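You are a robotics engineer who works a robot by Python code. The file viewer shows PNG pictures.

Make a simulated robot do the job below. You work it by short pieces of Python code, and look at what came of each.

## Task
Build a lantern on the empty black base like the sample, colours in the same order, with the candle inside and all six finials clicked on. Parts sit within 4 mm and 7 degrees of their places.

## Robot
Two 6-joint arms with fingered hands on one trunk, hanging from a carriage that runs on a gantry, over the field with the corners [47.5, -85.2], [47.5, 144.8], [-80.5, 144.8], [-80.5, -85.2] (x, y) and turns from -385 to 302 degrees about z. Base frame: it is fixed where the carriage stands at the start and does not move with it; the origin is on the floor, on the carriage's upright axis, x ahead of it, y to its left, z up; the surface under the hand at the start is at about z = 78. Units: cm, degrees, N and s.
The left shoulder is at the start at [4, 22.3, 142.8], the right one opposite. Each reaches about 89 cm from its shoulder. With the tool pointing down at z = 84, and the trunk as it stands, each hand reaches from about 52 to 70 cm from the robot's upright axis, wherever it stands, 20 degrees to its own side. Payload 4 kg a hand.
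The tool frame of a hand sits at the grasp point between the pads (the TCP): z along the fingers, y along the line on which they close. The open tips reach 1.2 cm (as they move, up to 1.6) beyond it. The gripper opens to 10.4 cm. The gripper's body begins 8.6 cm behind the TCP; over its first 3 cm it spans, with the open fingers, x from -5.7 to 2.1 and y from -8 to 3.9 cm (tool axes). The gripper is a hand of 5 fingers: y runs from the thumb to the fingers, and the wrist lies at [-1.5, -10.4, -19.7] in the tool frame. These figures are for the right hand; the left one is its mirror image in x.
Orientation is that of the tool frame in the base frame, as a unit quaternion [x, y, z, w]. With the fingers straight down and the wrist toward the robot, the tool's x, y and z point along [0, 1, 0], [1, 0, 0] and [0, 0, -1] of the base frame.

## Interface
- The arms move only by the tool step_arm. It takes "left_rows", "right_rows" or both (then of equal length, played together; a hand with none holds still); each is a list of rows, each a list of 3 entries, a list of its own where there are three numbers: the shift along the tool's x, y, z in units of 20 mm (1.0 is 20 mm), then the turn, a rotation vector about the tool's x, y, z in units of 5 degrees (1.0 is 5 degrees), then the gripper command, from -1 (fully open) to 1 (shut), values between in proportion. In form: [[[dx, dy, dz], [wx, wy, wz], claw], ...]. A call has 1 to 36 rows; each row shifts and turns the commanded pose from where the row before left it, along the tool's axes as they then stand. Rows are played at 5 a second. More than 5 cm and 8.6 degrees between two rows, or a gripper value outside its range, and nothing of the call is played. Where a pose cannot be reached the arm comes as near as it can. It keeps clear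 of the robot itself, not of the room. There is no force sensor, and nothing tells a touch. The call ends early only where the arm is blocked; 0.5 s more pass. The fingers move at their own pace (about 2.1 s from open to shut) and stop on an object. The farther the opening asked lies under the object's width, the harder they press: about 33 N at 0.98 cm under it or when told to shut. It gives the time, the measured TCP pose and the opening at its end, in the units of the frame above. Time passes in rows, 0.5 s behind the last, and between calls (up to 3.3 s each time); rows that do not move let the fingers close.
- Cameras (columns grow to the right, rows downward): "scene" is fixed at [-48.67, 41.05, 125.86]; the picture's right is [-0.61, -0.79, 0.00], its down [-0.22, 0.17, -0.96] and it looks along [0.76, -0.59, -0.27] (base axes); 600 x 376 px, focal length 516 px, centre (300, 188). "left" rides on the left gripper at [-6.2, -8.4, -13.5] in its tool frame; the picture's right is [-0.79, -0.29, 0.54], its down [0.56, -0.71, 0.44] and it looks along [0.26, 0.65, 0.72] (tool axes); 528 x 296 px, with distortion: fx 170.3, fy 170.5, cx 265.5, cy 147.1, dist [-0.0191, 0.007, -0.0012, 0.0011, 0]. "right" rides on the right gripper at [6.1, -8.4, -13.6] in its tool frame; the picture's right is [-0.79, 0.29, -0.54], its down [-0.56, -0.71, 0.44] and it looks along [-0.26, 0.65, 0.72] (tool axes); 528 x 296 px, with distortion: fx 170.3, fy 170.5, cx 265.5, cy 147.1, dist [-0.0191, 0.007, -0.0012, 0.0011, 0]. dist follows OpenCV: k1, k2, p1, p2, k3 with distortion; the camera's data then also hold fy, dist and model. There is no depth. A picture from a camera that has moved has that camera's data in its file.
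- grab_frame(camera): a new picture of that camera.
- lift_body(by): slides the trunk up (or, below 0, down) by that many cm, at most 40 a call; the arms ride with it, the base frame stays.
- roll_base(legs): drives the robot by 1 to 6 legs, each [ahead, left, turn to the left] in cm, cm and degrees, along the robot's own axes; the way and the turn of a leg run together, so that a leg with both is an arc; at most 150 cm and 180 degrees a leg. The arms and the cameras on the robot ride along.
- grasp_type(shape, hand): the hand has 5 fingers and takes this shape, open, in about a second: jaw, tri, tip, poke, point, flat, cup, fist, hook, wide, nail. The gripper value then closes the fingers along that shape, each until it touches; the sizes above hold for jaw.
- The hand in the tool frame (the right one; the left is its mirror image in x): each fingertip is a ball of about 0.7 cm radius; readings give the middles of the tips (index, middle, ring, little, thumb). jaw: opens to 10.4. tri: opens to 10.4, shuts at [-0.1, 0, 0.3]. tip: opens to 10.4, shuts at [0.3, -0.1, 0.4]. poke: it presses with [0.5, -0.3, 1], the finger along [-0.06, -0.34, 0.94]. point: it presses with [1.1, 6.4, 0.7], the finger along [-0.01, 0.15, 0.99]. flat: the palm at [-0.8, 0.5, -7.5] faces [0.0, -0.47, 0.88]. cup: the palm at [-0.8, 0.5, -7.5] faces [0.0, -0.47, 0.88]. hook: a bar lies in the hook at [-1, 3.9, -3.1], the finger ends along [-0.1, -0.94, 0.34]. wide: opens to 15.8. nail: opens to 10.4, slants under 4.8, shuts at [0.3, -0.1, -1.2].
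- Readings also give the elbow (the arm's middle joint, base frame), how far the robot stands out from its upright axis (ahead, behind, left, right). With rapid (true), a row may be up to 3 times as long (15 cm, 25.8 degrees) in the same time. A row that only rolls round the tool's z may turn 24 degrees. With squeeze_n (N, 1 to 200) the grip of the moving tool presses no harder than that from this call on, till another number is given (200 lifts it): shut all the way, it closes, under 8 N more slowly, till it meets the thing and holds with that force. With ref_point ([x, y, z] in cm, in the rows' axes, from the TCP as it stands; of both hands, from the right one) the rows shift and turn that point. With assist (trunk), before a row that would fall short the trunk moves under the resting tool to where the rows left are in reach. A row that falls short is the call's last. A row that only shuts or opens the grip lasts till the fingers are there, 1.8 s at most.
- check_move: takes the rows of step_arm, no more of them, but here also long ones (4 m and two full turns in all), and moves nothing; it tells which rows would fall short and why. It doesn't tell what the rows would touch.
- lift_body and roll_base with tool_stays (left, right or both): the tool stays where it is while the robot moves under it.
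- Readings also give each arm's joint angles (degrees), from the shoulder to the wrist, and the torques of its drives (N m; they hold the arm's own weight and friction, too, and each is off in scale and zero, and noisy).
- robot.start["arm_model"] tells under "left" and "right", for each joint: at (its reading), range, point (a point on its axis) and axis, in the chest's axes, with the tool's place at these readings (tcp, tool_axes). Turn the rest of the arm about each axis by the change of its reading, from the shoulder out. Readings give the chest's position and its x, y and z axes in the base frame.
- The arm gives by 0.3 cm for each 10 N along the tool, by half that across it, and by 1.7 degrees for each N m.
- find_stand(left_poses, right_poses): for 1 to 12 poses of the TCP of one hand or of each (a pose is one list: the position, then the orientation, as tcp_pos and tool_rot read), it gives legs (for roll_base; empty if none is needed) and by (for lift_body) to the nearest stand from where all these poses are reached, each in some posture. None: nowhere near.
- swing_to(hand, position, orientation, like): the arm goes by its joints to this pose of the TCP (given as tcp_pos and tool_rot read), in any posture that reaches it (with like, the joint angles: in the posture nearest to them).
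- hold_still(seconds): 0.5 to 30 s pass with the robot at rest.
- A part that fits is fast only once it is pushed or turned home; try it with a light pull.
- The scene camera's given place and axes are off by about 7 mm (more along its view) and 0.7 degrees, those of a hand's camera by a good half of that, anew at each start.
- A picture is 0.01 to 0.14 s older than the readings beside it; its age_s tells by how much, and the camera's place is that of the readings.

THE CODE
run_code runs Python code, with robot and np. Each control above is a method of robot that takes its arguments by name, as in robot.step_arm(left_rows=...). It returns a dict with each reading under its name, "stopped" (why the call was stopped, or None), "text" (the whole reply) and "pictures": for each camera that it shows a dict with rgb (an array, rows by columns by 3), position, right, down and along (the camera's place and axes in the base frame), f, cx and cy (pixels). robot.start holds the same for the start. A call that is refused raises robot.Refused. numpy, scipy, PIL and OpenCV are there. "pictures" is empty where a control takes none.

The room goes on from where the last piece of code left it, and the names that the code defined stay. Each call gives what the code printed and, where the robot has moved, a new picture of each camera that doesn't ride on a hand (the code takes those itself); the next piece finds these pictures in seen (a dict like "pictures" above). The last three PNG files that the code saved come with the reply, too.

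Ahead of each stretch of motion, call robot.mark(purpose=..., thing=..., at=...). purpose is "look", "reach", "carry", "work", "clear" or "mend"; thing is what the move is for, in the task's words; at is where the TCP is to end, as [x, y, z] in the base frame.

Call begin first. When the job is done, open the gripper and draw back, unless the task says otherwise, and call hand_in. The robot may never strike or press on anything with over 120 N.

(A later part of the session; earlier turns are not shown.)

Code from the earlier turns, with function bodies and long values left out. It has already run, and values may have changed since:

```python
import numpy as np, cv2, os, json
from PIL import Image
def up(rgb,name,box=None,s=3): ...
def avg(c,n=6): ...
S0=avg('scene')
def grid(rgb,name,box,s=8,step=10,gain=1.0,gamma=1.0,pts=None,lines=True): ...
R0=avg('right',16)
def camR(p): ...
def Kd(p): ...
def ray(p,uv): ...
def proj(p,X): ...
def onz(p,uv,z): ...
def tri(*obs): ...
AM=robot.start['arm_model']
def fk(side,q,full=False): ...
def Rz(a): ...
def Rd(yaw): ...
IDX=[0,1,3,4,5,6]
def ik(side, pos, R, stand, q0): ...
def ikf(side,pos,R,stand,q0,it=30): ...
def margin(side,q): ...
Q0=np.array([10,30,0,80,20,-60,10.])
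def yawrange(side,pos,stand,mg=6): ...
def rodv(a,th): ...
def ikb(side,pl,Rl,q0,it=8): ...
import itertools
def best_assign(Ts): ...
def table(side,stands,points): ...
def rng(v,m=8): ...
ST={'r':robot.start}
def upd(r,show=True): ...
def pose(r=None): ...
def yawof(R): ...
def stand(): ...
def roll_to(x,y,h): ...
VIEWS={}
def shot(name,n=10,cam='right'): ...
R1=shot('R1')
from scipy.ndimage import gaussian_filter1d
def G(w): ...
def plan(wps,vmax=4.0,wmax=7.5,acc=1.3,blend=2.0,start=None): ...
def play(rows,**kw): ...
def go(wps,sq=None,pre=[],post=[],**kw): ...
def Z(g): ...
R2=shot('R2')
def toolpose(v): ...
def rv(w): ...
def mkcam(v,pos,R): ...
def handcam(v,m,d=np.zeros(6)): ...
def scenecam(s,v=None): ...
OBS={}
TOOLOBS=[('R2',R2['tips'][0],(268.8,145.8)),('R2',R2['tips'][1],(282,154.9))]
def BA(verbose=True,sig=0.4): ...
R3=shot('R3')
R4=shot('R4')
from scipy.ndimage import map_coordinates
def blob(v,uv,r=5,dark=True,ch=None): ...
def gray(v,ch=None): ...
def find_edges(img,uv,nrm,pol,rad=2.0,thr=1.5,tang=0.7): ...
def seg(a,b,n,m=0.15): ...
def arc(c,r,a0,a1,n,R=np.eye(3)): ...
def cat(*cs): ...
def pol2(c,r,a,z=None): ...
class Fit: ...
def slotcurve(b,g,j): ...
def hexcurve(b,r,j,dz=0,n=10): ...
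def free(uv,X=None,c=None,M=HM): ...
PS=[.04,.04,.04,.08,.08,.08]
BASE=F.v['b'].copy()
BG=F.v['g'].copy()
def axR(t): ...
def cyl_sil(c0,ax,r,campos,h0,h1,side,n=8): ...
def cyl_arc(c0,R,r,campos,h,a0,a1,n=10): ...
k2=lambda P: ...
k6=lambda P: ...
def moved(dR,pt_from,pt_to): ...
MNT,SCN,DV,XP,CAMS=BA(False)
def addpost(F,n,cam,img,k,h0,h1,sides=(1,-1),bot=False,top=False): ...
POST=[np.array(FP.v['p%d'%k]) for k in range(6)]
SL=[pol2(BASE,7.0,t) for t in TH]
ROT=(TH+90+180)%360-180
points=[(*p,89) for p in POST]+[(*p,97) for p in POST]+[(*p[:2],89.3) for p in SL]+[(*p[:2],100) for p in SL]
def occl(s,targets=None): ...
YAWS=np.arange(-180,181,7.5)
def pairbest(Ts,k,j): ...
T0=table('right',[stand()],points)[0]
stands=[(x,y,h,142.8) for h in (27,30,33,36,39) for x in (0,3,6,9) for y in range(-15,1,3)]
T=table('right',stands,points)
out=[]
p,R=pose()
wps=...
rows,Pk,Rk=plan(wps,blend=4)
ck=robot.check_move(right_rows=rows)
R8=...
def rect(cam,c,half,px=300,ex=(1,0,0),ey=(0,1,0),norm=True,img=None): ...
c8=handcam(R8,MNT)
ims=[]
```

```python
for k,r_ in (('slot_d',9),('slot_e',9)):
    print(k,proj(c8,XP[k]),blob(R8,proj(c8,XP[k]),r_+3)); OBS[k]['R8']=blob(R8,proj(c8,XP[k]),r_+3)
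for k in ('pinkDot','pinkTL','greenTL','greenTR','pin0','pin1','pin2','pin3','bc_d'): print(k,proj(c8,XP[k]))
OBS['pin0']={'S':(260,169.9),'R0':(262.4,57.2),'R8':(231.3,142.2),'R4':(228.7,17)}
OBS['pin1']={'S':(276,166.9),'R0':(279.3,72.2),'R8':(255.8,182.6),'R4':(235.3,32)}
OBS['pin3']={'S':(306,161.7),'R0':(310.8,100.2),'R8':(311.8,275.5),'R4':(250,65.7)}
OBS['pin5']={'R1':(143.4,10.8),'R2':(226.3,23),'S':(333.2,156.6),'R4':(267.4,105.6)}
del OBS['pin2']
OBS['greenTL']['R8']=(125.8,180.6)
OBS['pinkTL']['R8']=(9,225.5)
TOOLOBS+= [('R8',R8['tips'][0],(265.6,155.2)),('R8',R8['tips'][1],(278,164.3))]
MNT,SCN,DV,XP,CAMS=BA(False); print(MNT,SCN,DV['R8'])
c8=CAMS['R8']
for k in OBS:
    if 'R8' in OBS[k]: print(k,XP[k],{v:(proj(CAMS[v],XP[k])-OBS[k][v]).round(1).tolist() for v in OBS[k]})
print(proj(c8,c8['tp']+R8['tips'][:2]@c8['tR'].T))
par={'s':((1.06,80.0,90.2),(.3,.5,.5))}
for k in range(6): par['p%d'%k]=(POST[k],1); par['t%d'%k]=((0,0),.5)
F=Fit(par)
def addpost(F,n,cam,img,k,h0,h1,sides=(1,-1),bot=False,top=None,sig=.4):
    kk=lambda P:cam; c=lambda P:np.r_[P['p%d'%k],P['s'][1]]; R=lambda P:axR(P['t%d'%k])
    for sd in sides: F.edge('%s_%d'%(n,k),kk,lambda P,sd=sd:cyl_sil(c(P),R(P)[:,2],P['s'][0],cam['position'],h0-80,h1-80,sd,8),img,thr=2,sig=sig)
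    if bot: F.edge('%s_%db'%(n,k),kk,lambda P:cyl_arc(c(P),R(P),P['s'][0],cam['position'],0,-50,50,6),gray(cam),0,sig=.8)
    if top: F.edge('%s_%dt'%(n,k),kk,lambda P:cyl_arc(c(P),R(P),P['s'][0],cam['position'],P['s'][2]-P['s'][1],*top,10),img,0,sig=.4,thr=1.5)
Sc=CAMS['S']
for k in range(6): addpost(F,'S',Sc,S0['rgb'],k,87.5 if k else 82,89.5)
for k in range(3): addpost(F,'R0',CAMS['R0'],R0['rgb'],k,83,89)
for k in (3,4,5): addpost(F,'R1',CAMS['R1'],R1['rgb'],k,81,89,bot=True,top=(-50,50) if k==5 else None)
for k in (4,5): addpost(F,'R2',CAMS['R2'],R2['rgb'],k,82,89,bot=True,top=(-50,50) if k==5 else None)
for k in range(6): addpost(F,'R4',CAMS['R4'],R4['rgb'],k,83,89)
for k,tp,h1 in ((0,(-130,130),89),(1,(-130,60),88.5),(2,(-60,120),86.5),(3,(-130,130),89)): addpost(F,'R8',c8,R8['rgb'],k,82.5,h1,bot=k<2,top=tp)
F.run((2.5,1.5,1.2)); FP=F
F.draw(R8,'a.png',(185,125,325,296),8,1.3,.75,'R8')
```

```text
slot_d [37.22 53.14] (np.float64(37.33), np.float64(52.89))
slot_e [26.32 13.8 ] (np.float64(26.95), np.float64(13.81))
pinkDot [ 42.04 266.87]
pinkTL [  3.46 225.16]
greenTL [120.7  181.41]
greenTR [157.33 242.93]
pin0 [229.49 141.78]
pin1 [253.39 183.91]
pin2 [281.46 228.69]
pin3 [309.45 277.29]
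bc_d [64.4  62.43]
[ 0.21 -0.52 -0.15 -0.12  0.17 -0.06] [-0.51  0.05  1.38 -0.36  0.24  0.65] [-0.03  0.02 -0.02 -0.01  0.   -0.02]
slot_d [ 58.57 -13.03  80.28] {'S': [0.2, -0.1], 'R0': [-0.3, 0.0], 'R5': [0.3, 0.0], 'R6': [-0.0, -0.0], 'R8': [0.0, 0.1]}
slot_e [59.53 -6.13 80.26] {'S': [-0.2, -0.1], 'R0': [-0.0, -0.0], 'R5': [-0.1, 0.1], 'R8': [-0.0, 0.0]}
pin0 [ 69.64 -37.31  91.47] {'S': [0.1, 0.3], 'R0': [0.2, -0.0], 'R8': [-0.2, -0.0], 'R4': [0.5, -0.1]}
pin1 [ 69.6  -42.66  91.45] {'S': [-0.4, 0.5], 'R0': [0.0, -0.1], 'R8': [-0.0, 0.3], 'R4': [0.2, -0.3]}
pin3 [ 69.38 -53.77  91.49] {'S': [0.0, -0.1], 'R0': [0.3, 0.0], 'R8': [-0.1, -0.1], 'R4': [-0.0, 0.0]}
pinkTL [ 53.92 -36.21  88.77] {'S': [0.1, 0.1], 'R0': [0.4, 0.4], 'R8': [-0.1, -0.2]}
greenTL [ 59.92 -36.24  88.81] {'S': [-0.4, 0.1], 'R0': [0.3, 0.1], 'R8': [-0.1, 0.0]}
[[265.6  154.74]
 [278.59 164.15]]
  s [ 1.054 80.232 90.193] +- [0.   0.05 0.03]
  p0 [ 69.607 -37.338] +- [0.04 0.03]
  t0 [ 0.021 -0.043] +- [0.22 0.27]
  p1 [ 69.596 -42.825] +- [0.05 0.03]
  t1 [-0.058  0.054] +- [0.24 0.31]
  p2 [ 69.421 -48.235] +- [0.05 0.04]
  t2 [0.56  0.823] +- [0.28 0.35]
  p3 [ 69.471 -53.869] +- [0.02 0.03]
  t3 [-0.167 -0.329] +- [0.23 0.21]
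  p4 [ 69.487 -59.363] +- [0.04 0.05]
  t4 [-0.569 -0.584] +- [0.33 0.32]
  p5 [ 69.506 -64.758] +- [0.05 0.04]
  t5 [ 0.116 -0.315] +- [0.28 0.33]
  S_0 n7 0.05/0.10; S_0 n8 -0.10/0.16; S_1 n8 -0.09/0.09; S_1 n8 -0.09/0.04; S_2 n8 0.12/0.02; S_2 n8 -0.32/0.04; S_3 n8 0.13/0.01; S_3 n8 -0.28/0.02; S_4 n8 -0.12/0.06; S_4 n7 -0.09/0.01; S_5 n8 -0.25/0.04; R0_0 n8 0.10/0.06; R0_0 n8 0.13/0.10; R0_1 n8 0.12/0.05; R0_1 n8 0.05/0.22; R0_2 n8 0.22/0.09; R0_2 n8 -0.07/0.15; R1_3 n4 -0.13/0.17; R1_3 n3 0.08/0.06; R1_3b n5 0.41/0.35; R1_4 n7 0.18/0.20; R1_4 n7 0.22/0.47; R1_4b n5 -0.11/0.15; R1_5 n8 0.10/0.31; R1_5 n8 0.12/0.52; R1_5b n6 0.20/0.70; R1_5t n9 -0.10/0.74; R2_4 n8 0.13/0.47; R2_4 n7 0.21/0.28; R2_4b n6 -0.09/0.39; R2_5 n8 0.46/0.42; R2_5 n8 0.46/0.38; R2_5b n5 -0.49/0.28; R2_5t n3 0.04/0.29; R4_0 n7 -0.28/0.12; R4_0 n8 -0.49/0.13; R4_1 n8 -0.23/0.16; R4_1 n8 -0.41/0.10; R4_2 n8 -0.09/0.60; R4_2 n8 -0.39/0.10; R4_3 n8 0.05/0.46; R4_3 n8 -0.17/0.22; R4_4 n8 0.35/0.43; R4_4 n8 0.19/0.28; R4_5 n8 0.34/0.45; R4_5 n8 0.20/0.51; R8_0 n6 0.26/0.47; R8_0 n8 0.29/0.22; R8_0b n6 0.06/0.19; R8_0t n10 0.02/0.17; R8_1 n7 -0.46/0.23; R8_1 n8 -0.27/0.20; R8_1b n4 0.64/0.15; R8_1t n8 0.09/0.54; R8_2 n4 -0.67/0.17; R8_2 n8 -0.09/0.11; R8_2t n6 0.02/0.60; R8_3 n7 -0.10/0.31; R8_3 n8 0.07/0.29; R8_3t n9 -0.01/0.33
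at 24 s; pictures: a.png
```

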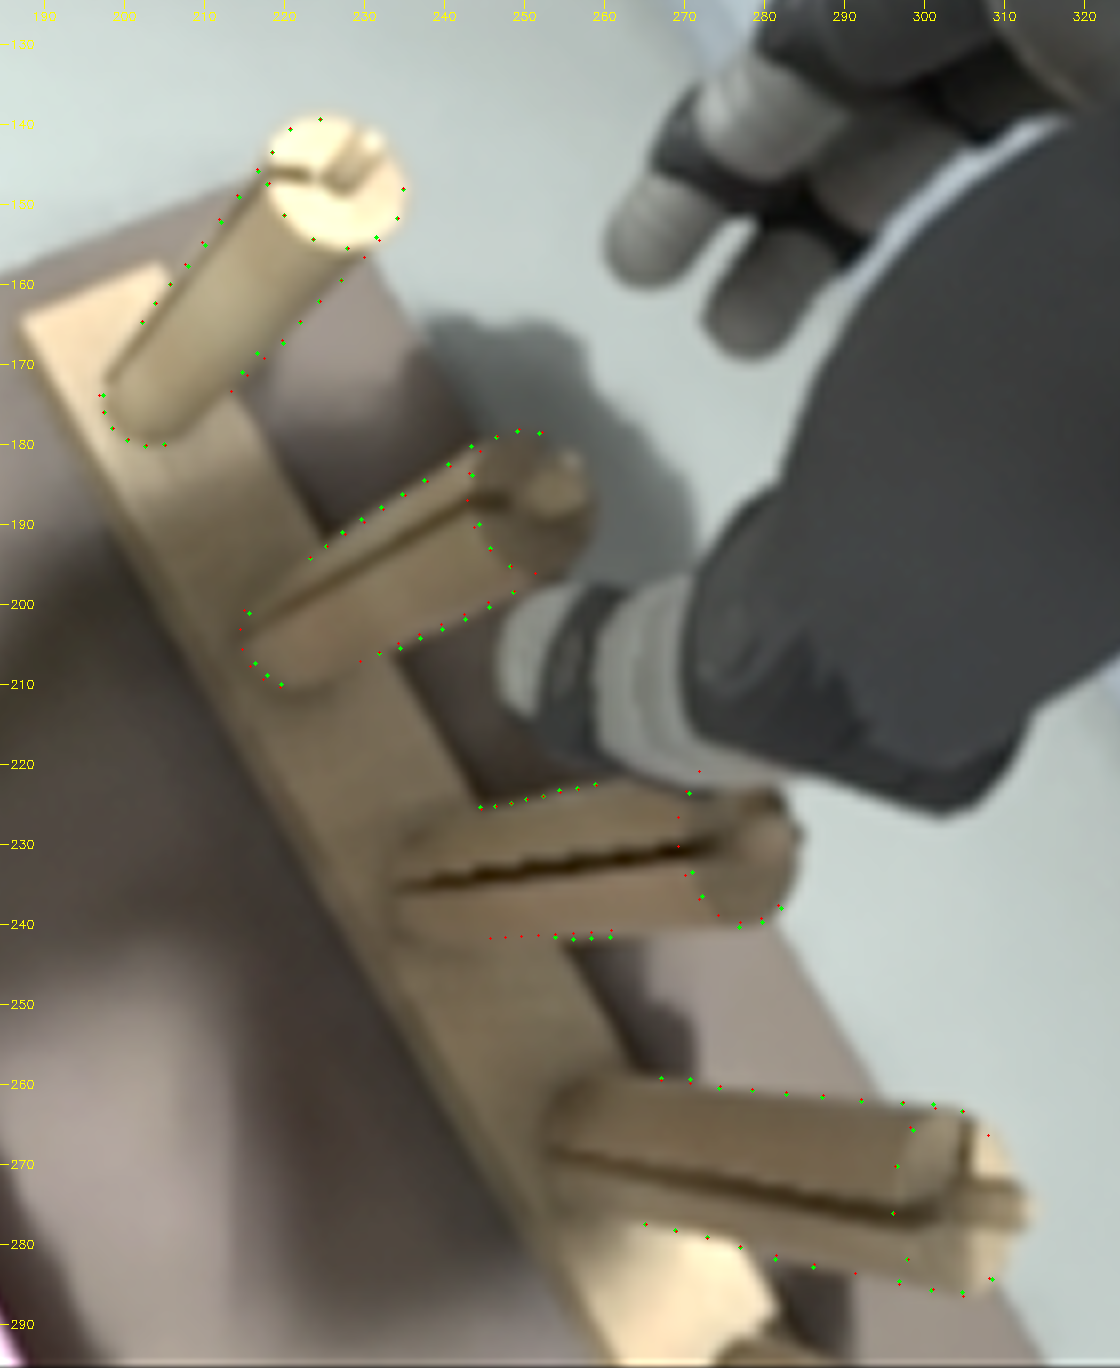

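```python
POST=[np.array(FP.v['p%d'%k])+10*np.radians([FP.v['t%d'%k][1],-FP.v['t%d'%k][0]])*0.8 for k in range(6)];print(POST)
GC=np.array([-0.15,0.03,0])
def at(xy,z,yaw,gc=GC): R=Rd(yaw); return np.array([xy[0],xy[1],z])-R@gc,R
robot.mark(purpose='reach',thing='post',at=[69.5,-42.7,89.2])
a=at(POST[1],91.5,30);b=at(POST[1],89.2,30)
go([(*a,G(4.0)),(*b,G(3.6))],vmax=1.5,acc=0.8,blend=.5,start=(c8['tp'],c8['tR']),post=[Z(1.0)],sq=20)
R9=shot('R9',14);print(R9['tips'])
grid(R9['rgb'],'a.png',(190,110,330,240),10,gain=1.5,gamma=0.75)
```

```text
[array([ 69.6 , -37.34]), array([ 69.6 , -42.82]), array([ 69.54, -48.31]), array([ 69.43, -53.85]), array([ 69.41, -59.28]), array([ 69.46, -64.77])]
t 27.4 pos [ 69.41 -42.68  89.16] yaw 29.74 ztilt [0.21 0.14] w 1.26 q [ 21.  53.   0.  28.  88. -49. -67.] stand [-0.11, 1.38, 30.7] 142.79  
   rows 6 err [-0.09  0.02 -0.04] [ 0.14 -0.21 -0.26]
[[ 0.65  0.92  0.33]
 [-0.99  1.45  0.35]
 [-2.6  -0.67 -5.74]
 [-4.18 -0.94 -6.56]
 [-0.02 -1.39  0.19]]
at 27 s; pictures: scene, a.png
```

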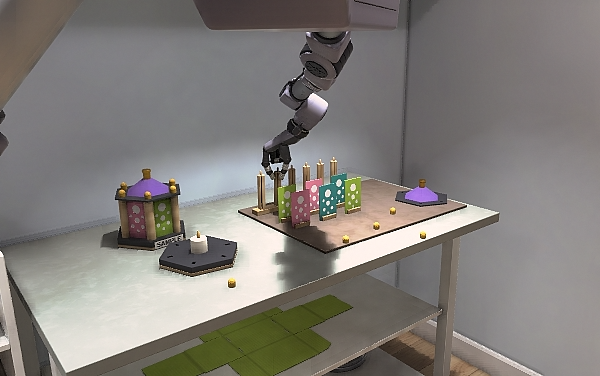

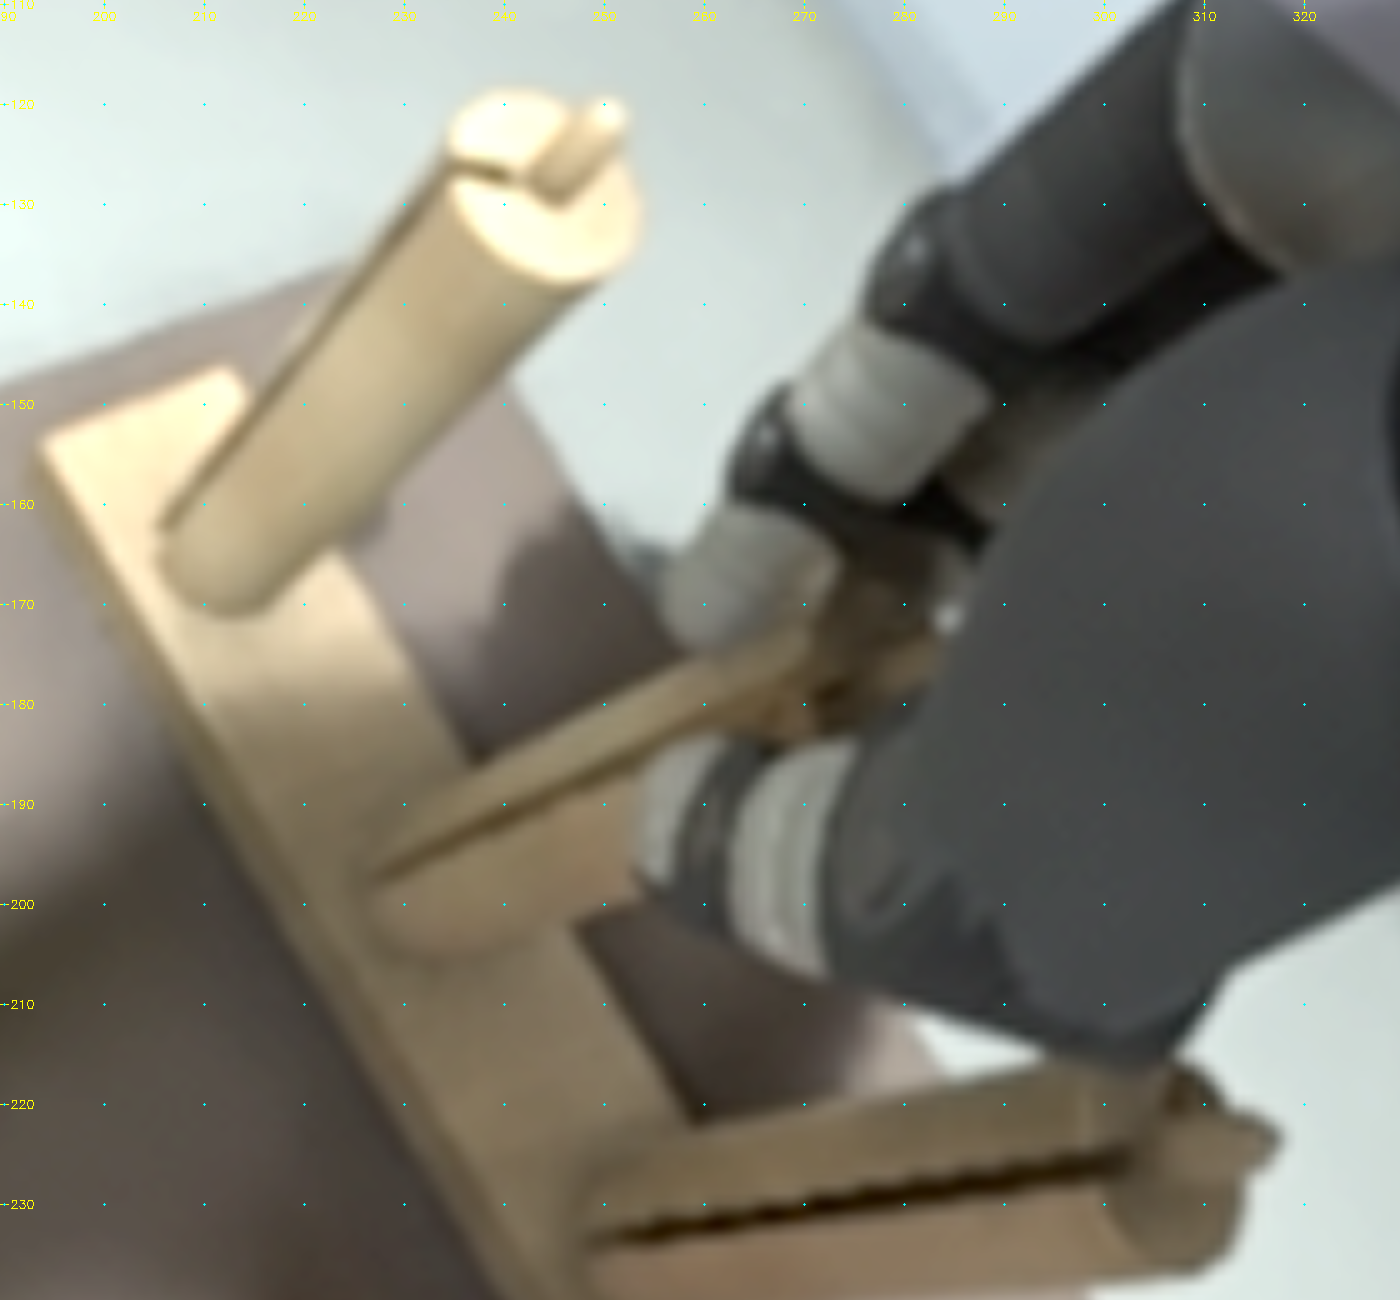

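```python
PR=1.055; PL=10.0
def circ(tips):
    t=np.array(tips)[[0,1,4],:2];A=2*(t[1:]-t[0]);b=(t[1:]**2).sum(1)-(t[0]**2).sum();c=np.linalg.solve(A,b);return c,np.linalg.norm(t[0]-c)
print(circ(R9['tips']),circ(R3['tips']))
c9=handcam(R9,MNT)
F=Fit({'s':((1.055,80.15,90.2),(.01,.1,.1)),'p0':(POST[0],1),'t0':((0,0),.3),'p1':(POST[1],.1),'t1':((0,0),3),'p2':(POST[2],1),'t2':((0,0),.3)})
addpost(F,'a',c9,R9['rgb'],0,81,89,bot=True,top=(-130,130));addpost(F,'a',c9,R9['rgb'],2,82.5,88)
addpost(F,'a',c9,R9['rgb'],1,82.5,87,sides=(-1,),bot=True);addpost(F,'a',c9,R9['rgb'],1,82.8,85,sides=(1,))
F.run((3,1.5,1.2));F.draw(R9,'a.png',(190,110,330,250),9,1.5,.75)
X=np.r_[F.v['p1'],80.15]+axR(F.v['t1'])[:,2]*8.7;print(X,c9['tR'].T@(X-c9['tp']))
S=avg('scene',3); grid(S['rgb'],'b.png',(245,140,325,220),12,gain=1.1,gamma=0.8)
```

```text
(array([-0.55,  0.02]), np.float64(1.5012297000717523)) (array([-0.08, -0.06]), np.float64(2.3460388318611485))
  s [ 1.047 80.197 90.147] +- [0.01 0.09 0.07]
  p0 [ 69.634 -37.296] +- [0.06 0.03]
  t0 [-0.1   -0.036] +- [0.18 0.25]
  p1 [ 69.712 -42.828] +- [0.07 0.05]
  t1 [ 1.312 -5.836] +- [0.53 1.6 ]
  p2 [ 69.408 -48.188] +- [0.14 0.09]
  t2 [ 0.331 -0.194] +- [0.25 0.28]
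  a_0 n7 0.15/0.08; a_0 n8 0.31/0.27; a_0b n6 -0.12/0.20; a_0t n10 0.01/0.25; a_2 n7 0.02/0.23; a_2 n8 0.03/0.42; a_1 n8 -0.11/0.10; a_1b n4 0.75/0.10; a_1 n6 -0.24/0.33
[ 68.83 -43.03  88.8 ] [-0.07 -0.68  0.32]
at 27 s; pictures: a.png, b.png
```

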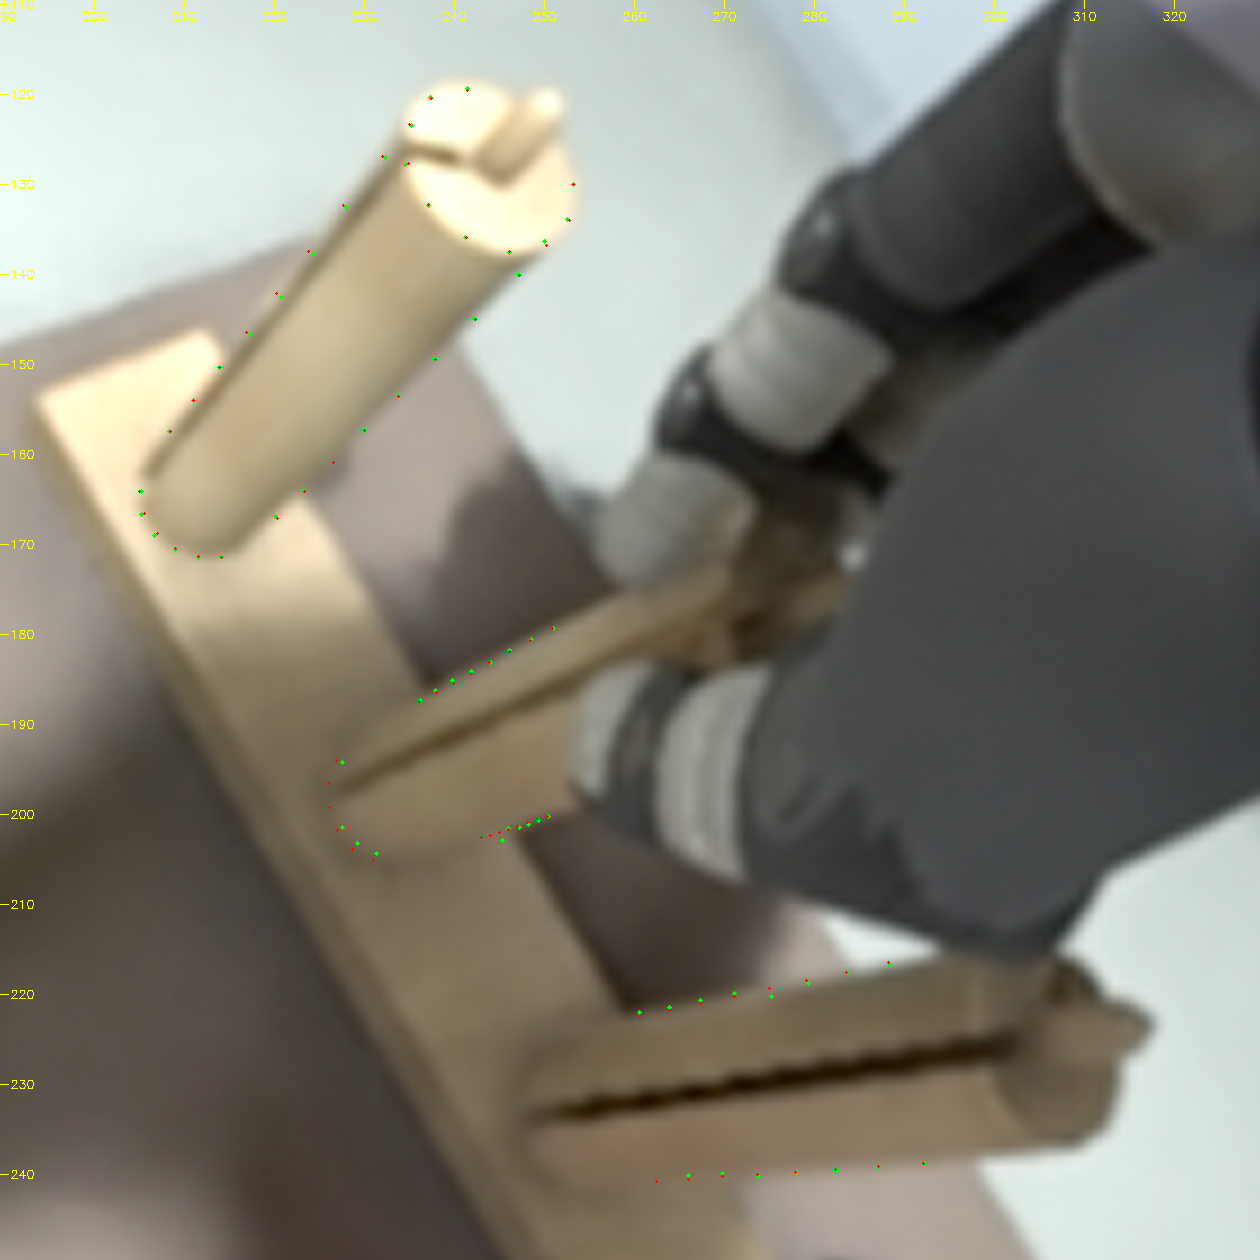

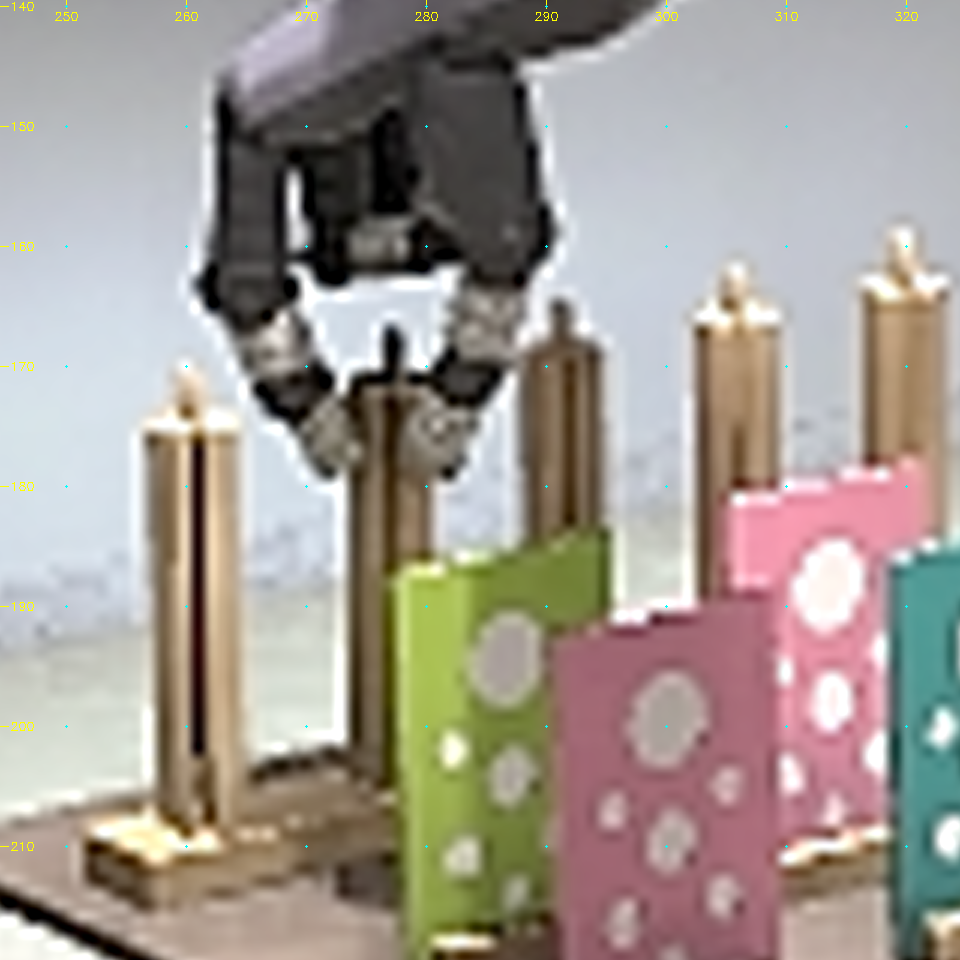

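```python
p,R=pose()
robot.mark(purpose='carry',thing='post',at=[52.1,-15.5,89.3])
a=at(SL[4],96,22.3,np.array([-.3,0,0]));b=at(SL[4],92.2,22.3,np.array([-.3,0,0]))
wps=[(p+[0,0,2.5],R,1.0,1.0),(p+[-1.5,0,11.5],R,1.0),((60,-28,100.5),Rd(26),1.0),(*a,1.0),(*b,1.0,2.0)]
rows,Pk,Rk=plan(wps,blend=2.5); print(Pk.round(1).tolist()); ck=robot.check_move(right_rows=rows); print(ck['text'])
if 'every row' in ck['text']:
    go(wps,blend=2.5)
    R10=shot('R10',16);print(R10['tips'],circ(R10['tips'])); S10=avg('scene',4)
    grid(R10['rgb'],'a.png',(170,110,330,250),9,gain=1.6,gamma=0.75); grid(S10['rgb'],'b.png',(185,170,270,270),12,gain=1.1,gamma=0.8)
```

```text
[[69.4, -42.7, 89.2], [69.4, -42.7, 89.8], [69.4, -42.7, 90.7], [69.3, -42.7, 91.7], [69.1, -42.7, 93.4], [68.6, -42.7, 96.3], [67.9, -42.4, 99.9], [66.3, -39.7, 100.6], [64.5, -36.3, 100.6], [62.6, -32.8, 100.6], [60.7, -29.4, 100.5], [58.8, -26.1, 99.8], [56.8, -23.0, 98.7], [54.8, -19.8, 97.6], [53.1, -17.2, 96.6], [52.2, -15.8, 95.6], [52.0, -15.4, 94.0], [51.9, -15.4, 92.7], [51.9, -15.4, 92.2]]
right hand would fall short: row 8, 9, 10, 11, 12, 13, 14, 17, 18 (row 8: joint 4 at its end (1 is at the shoulder); short by 3.1 cm and 1.0 degrees; another posture of the arm reaches the last pose; with assist the robot looks for a place from which the rows are in reach)
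right fingertips at the last pose, as now bent (base frame): [[52.6, -14.6, 91.6], [53.7, -15.9, 91.6], [52.4, -18.1, 97.9], [52.8, -19.7, 98.6], [50.7, -16.0, 91.8]]
at 27 s; pictures: scene
```

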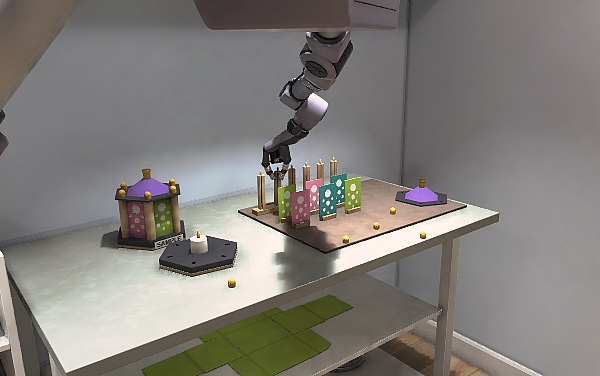

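```python
def qpath(Pk,Rk,st=None,q0=None,show=True):
    q=np.array(q0 if q0 is not None else ST['r']['right_joint angles'],float);st=st or stand();out=[];rg=np.array(AM['right']['range'])
    for p_,R_ in zip(Pk,Rk):
        q,e,_=ikf('right',p_,R_,st,q,40);out.append(np.r_[p_,yawof(R_),q[IDX],e])
    out=np.array(out);Q=out[:,4:10]
    mg=np.minimum.reduce([(Q-rg[IDX,0]).min(1),(rg[IDX,1]-Q).min(1),np.abs(Q[:,4])-8,Q[:,2]-15,np.abs(90-Q[:,1])-5]);mg[out[:,10]>.15]=-9
    if show: print(np.c_[out[:,:10],mg].round(0).astype(int) if show=='all' else '', 'min margin %.0f at row %d, max joint step %.0f'%(mg.min(),mg.argmin(),np.abs(np.diff(Q,axis=0)).max()))
    return mg.min(),q
def trygo(wps,show=True,**kw):
    pk={k:v for k,v in kw.items() if k in ('vmax','wmax','acc','blend','start')}
    rows,Pk,Rk=plan(wps,**pk); m,_=qpath(Pk,Rk,show=show); ck=robot.check_move(right_rows=rows)['text']
    if 'every row' not in ck or m<0: print('NOT MOVED',ck); return None
    return go(wps,**kw)
p,R=pose()
wps=[(p+[0,0,2.6],R,1.0,1.0),((64.6,-40.5,94.5),R,1.0,2.5),((63.5,-30,94.5),Rd(26),1.0),((52.5,-16.5,94),Rd(22.3),1.0),(*b,1.0,2.0)]
rows,Pk,Rk=plan(wps,blend=2.0); qpath(Pk,Rk,show='all'); print(Pk.round(1).tolist()); print(robot.check_move(right_rows=rows)['text'])
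```

```text
[[ 69 -43  89  30  16  53  33  89 -48 -62  18]
 [ 69 -43  90  30  13  54  38  89 -47 -59  23]
 [ 69 -43  91  30   9  56  43  90 -46 -55  28]
 [ 69 -43  92  30   4  58  48  91 -45 -51  27]
 [ 68 -42  92  30  -4  61  57  94 -41 -45  24]
 [ 66 -41  94  30 -17  67  68  98 -33 -37  18]
 [ 65 -40  94  30 -28  72  77  99 -24 -29  13]
 [ 64 -37  94  28 -31  72  85  81 -21  -9  13]
 [ 64 -33  94  27 -29  67  90  61 -24   8  16]
 [ 63 -29  94  26 -28  63  95  48 -29  19  21]
 [ 60 -26  94  25 -30  60 101  36 -32  30  24]
 [ 58 -23  94  24 -31  55 107  28 -37  35  29]
 [ 56 -20  94  23 -30  49 112  21 -43  35  32]
 [ 54 -18  94  23 -29  42 115  17 -48  34  29]
 [ 52 -16  93  22 -27  37 116  14 -51  31  28]
 [ 52 -16  93  22 -26  33 115  13 -52  28  29]
 [ 52 -15  92  22 -26  32 115  12 -52  27  29]] min margin 13 at row 6, max joint step 20
[[69.4, -42.7, 89.2], [69.4, -42.7, 89.8], [69.3, -42.7, 90.7], [69.1, -42.5, 91.5], [68.2, -42.1, 92.4], [66.2, -41.2, 93.6], [64.7, -39.9, 94.4], [64.2, -36.8, 94.5], [63.8, -32.9, 94.5], [62.8, -29.3, 94.5], [60.4, -26.2, 94.4], [58.0, -23.2, 94.2], [55.5, -20.2, 94.1], [53.6, -17.9, 94.0], [52.5, -16.4, 93.5], [52.1, -15.6, 92.6], [51.9, -15.4, 92.2]]
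every row is in reach
right fingertips at the last pose, as now bent (base frame): [[52.6, -14.6, 91.6], [53.7, -15.9, 91.7], [52.4, -18.2, 97.9], [52.8, -19.7, 98.6], [50.7, -16.0, 91.8]]
at 27 s; pictures: scene
```

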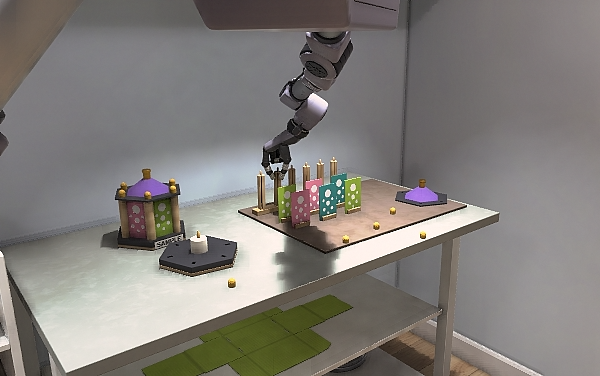

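```python
robot.mark(purpose='carry',thing='post',at=[52.1,-15.5,89.3])
wps=[(p+[0,0,3.3],R,1.0,1.0),((64.8,-40.5,94.3),R,1.0,2.0),((63.5,-30,94.5),Rd(26),1.0,3.0),((52.5,-16.5,94),Rd(22.3),1.0,3.5),(*b,1.0,2.0)]
if trygo(wps,blend=1.6):
    R10=shot('R10',16);print(R10['tips'],circ(R10['tips'])); S10=avg('scene',4)
    grid(R10['rgb'],'a.png',(170,110,330,250),9,gain=1.6,gamma=0.75); grid(S10['rgb'],'b.png',(185,170,270,270),12,gain=1.1,gamma=0.8)
```

```text
min margin 13 at row 7, max joint step 17
t 31.4 pos [ 51.97 -15.55  91.94] yaw 22.75 ztilt [ 0.03 -0.16] w 0.99 q [-26.  33.   0. 114.  13. -51.  27.] stand [-0.11, 1.38, 30.7] 142.79  
   rows 18 err [ 0.02 -0.16 -0.26] [-0.16 -0.03  0.45]
[[ 0.55  0.49  0.27]
 [-0.99  1.44  0.37]
 [-2.72 -0.53 -6.63]
 [-4.35 -0.67 -7.12]
 [-0.12 -1.23  0.15]] (array([-0.8 ,  0.03]), np.float64(1.4274766281273035))
at 31 s; pictures: scene, a.png, b.png
```

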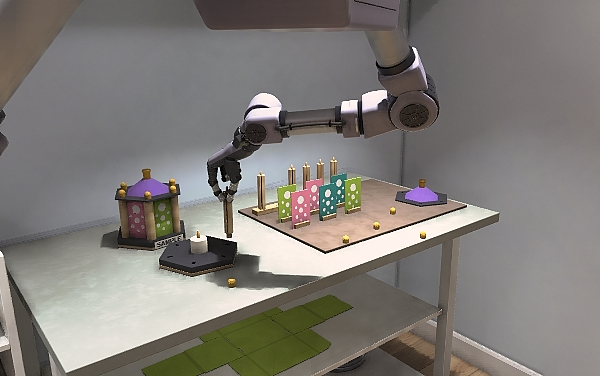

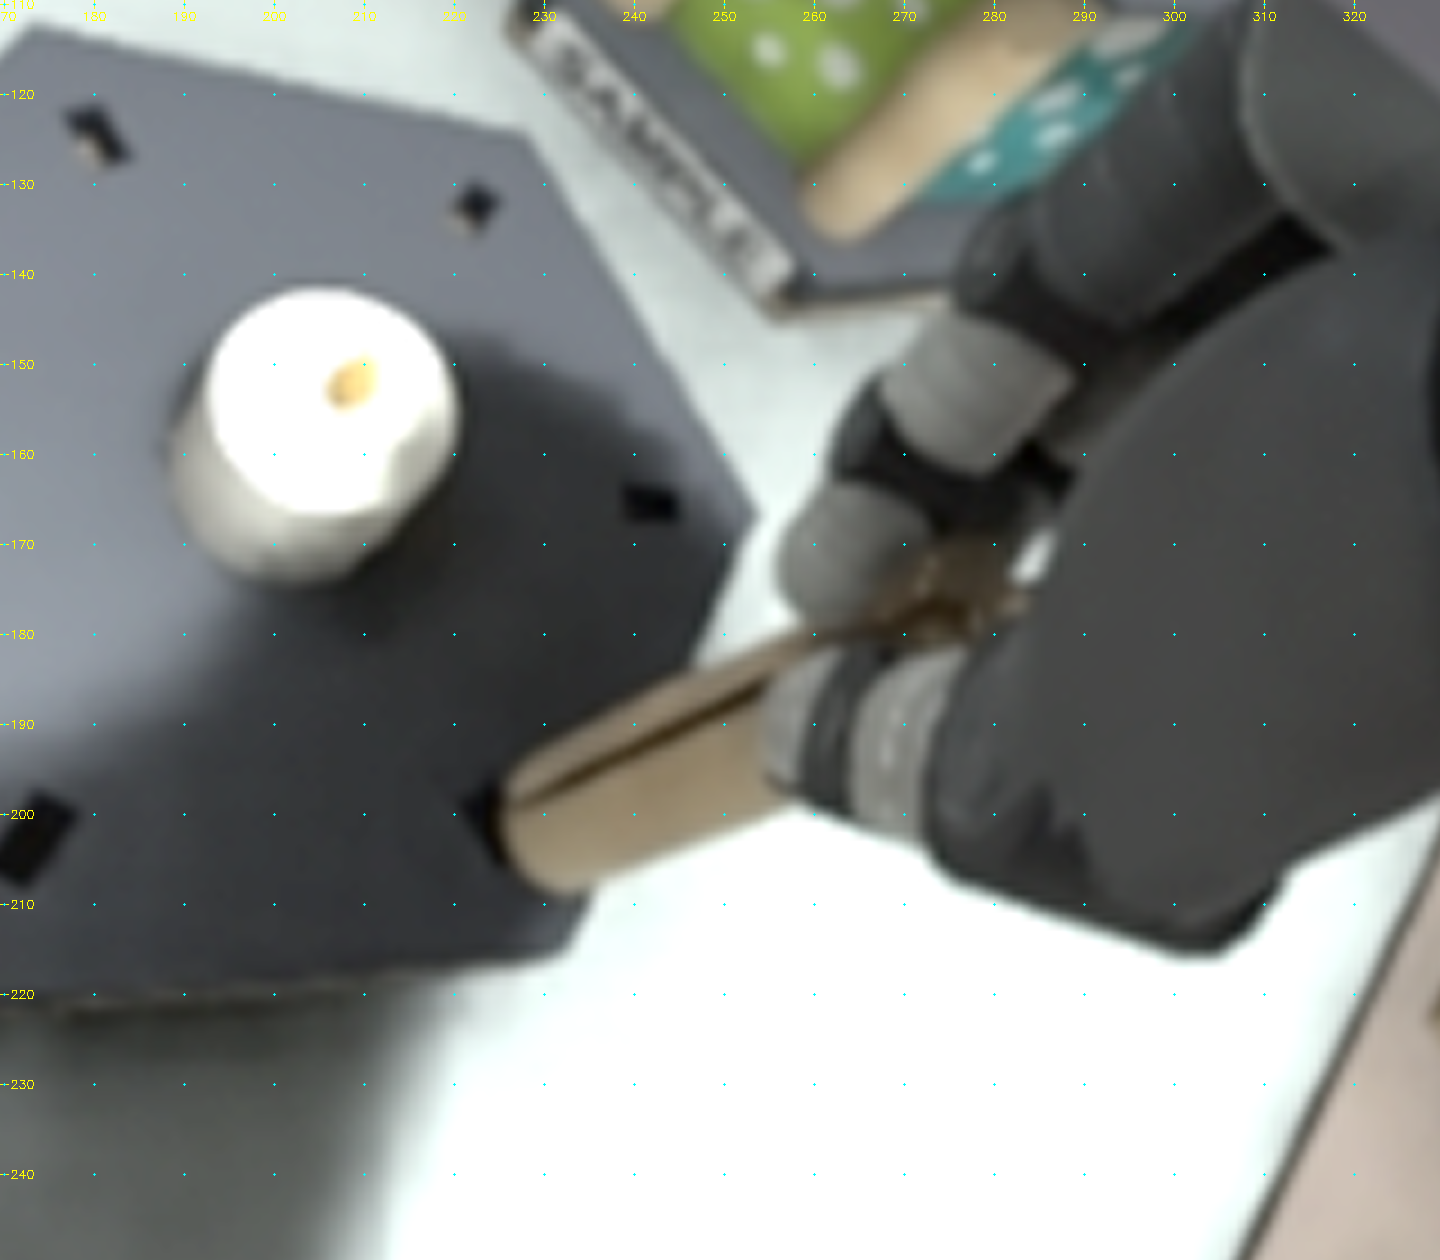

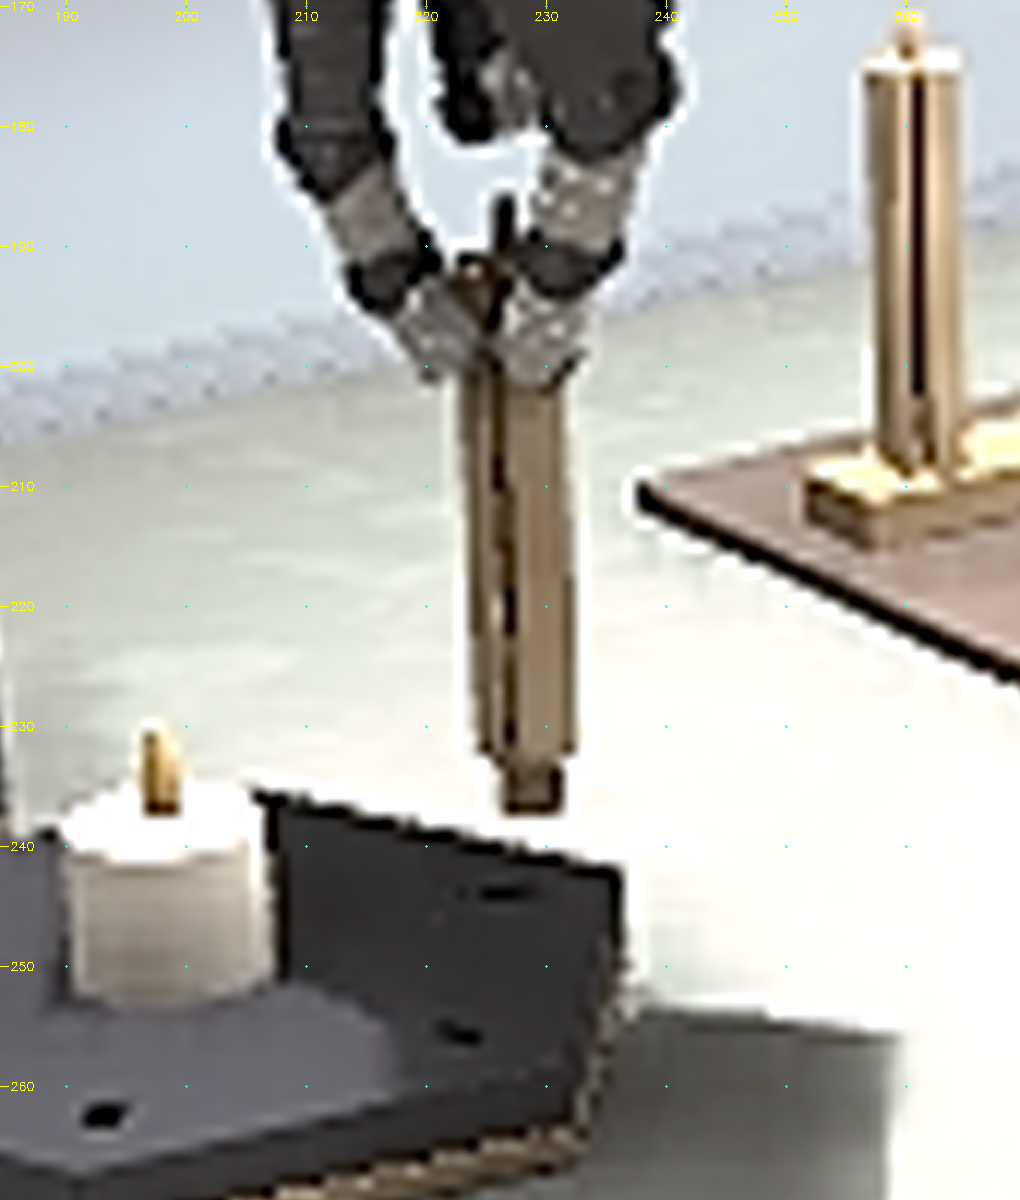

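```python
from scipy.ndimage import gaussian_filter
_fe=find_edges
def find_edges(img,uv,nrm,pol,rad=2.0,thr=1.5,tang=0.7):
    if pol not in ('dark','bright'): return _fe(img,uv,nrm,pol,rad,thr,tang)
    ts=np.arange(-rad-3,rad+3.01,0.1); tg=np.c_[-nrm[:,1],nrm[:,0]];a=0
    for o in (-1,0,1):
        Q=uv[:,None]+nrm[:,None]*ts[None,:,None]+o*tg[:,None]
        a=a+map_coordinates(img.astype(float),[Q[...,1],Q[...,0]],order=3,mode='nearest')/3
    a=gaussian_filter1d(a,5,axis=1,mode='nearest')
    g=(a[:,15:-45]+a[:,45:-15])/2-a[:,30:-30]
    if pol=='bright': g=-g
    ts=ts[30:-30]; i=g.argmax(1); k=np.arange(len(uv)); ok=(i>0)&(i<len(ts)-1)&(g[k,i]>thr)
    i=np.clip(i,1,len(ts)-2); a,b,c=g[k,i-1],g[k,i],g[k,i+1]
    return uv+nrm*(ts[i]+0.05*(a-c)/(a-2*b+c-1e-9))[:,None],ok,b
# global refit of base, mount and scene camera
def addbase(F,n,cam,im,sl,hx,mk=None,sig=.3,b=None,g=None):
    B=(lambda P:P['b']) if b is None else (lambda P:b); Gg=(lambda P:P['g']) if g is None else (lambda P:g)
    for j in sl: F.edge(n+'s%d'%j,cam,lambda P,j=j:slotcurve(B(P),Gg(P),j),im,1,mask=mk,sig=sig*1.3)
    for j in hx: F.edge(n+'h%d'%j,cam,lambda P,j=j:hexcurve(B(P),Gg(P)[3],j),im,1,mask=mk,sig=sig)
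HM2=np.zeros((296,528),np.uint8)
cv2.fillPoly(HM2,[np.array([(305,92),(275,118),(253,160),(250,178),(220,190),(220,210),(235,214),(255,205),(305,225),(345,212),(380,235),(430,296),(528,296),(528,105),(335,90)])],1)
free2=lambda uv,X=None,c=None:free(uv,M=HM2)
up(R10['rgb'],'a.png',None,3)
vl={'R5':([0,1,2],[0,1,2,5,4],free),'R6':([1,2,3,4,5],[1,2,4,5],free),'R0':([0,2,3,4,5],[0,5],None),'R7':([2,3,4],[1,2,4],free),'R8':([0,5],[],None),'R10':([2,3,5],[0,1,5,4],free2)}
par={'b':(BASE,5),'g':(BG,1),'m':(MNT,[.06,.07,.1,.08,.08,.07]),'sc':(SCN,[.3,.3,.4,.2,.15,.15])}
for n in vl: par[n]=(np.zeros(6),PS); VIEWS[n]['T0']=toolpose(VIEWS[n])
F=Fit(par)
for n,(sl,hx,mk) in vl.items():
    v=VIEWS[n];addbase(F,n,(lambda P,v=v,n=n:handcam(v,P['m'],P[n])),gray(v),sl,hx,mk)
ks=lambda P:scenecam(P['sc'])
addbase(F,'S',ks,gray(S0),[],[4,5],sig=.3)
SSL={0:(176.7,244.5),1:(169.6,256.5),2:(193.2,262.4),3:(223,255.6),4:(227,243.7),5:(204.1,238.8)}
SSL={j:blob(S0,uv,5) for j,uv in SSL.items()};print(SSL)
F.extra(lambda P:(proj(ks(P),np.array([pol2(P['b'],P['g'][0],P['b'][3]+60*j) for j in range(6)]))-np.array([SSL[j] for j in range(6)]))/.2)
F.run(); FB=F;print(F.X[0](F.v).round(1)*.2)
F.draw(R10,'b.png',(90,90,300,250),7,1.6,.75,'R10')
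```

```text
{0: (np.float64(176.66), np.float64(243.08)), 1: (np.float64(169.44), np.float64(256.32)), 2: (np.float64(193.86), np.float64(266.16)), 3: (np.float64(223.82), np.float64(259.77)), 4: (np.float64(227.5), np.float64(242.86)), 5: (np.float64(204.45), np.float64(237.68))}
  b [53.158 -8.648 80.061 22.242] +- [0.05 0.05 0.11 0.08]
  g [7.032 1.284 0.75  9.537 1.945] +- [0.01 0.01 0.01 0.02 1.  ]
  m [ 0.196 -0.516 -0.036 -0.051  0.243 -0.051] +- [0.04 0.04 0.1  0.06 0.06 0.05]
  sc [ 1.055 -0.641  3.437 -1.46   0.206  0.069] +- [0.23 0.21 0.27 0.11 0.09 0.11]
  R5 [ 0.049  0.024  0.011  0.033 -0.09   0.007] +- [0.03 0.03 0.03 0.07 0.07 0.07]
  R6 [ 0.004  0.028 -0.073  0.008 -0.042  0.026] +- [0.02 0.02 0.02 0.07 0.07 0.06]
  R0 [-0.032 -0.023  0.013  0.07  -0.003  0.023] +- [0.04 0.04 0.04 0.06 0.06 0.05]
  R7 [-0.063 -0.028  0.002  0.001 -0.003 -0.039] +- [0.02 0.02 0.03 0.07 0.08 0.06]
  R8 [ 0.019 -0.021 -0.01  -0.015 -0.028 -0.018] +- [0.03 0.04 0.04 0.06 0.08 0.06]
  R10 [-0.005  0.032  0.037  0.051  0.01   0.004] +- [0.03 0.03 0.03 0.07 0.07 0.07]
  R5s0 n12 0.01/0.10; R5s1 n12 0.11/0.07; R5s2 n12 0.03/0.10; R5h0 n2 0.05/0.01; R5h1 n10 -0.07/0.16; R5h2 n10 0.03/0.11; R5h5 n9 0.07/0.15; R5h4 n10 -0.07/0.08; R6s1 n6 0.03/0.12; R6s2 n12 0.14/0.06; R6s3 n12 -0.20/0.12; R6s4 n12 -0.20/0.14; R6s5 n12 0.03/0.16; R6h1 n10 -0.07/0.11; R6h2 n10 0.01/0.10; R6h4 n10 -0.11/0.20; R6h5 n3 -0.03/0.13; R0s0 n12 0.13/0.14; R0s2 n12 0.22/0.27; R0s3 n12 0.16/0.16; R0s4 n12 0.16/0.23; R0s5 n12 0.01/0.14; R0h0 n4 0.10/0.09; R0h5 n10 0.10/0.02; R7s2 n12 0.18/0.04; R7s3 n12 -0.21/0.08; R7s4 n12 -0.20/0.12; R7h1 n10 -0.02/0.07; R7h2 n10 0.06/0.08; R7h4 n10 0.03/0.14; R8s0 n12 0.14/0.15; R8s5 n12 0.20/0.12; R10s2 n8 -0.05/0.19; R10s3 n12 0.06/0.05; R10s5 n12 -0.02/0.12; R10h0 n10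 -0.03/0.07; R10h1 n10 0.07/0.04; R10h5 n9 0.00/0.09; Sh4 n10 -0.03/0.23; Sh5 n10 -0.01/0.37
[[-0.16  1.52]
 [ 0.    0.84]
 [-0.3  -2.18]
 [-0.1  -2.68]
 [ 0.32  1.66]
 [ 0.28  1.1 ]]
at 31 s; pictures: a.png, b.png
```

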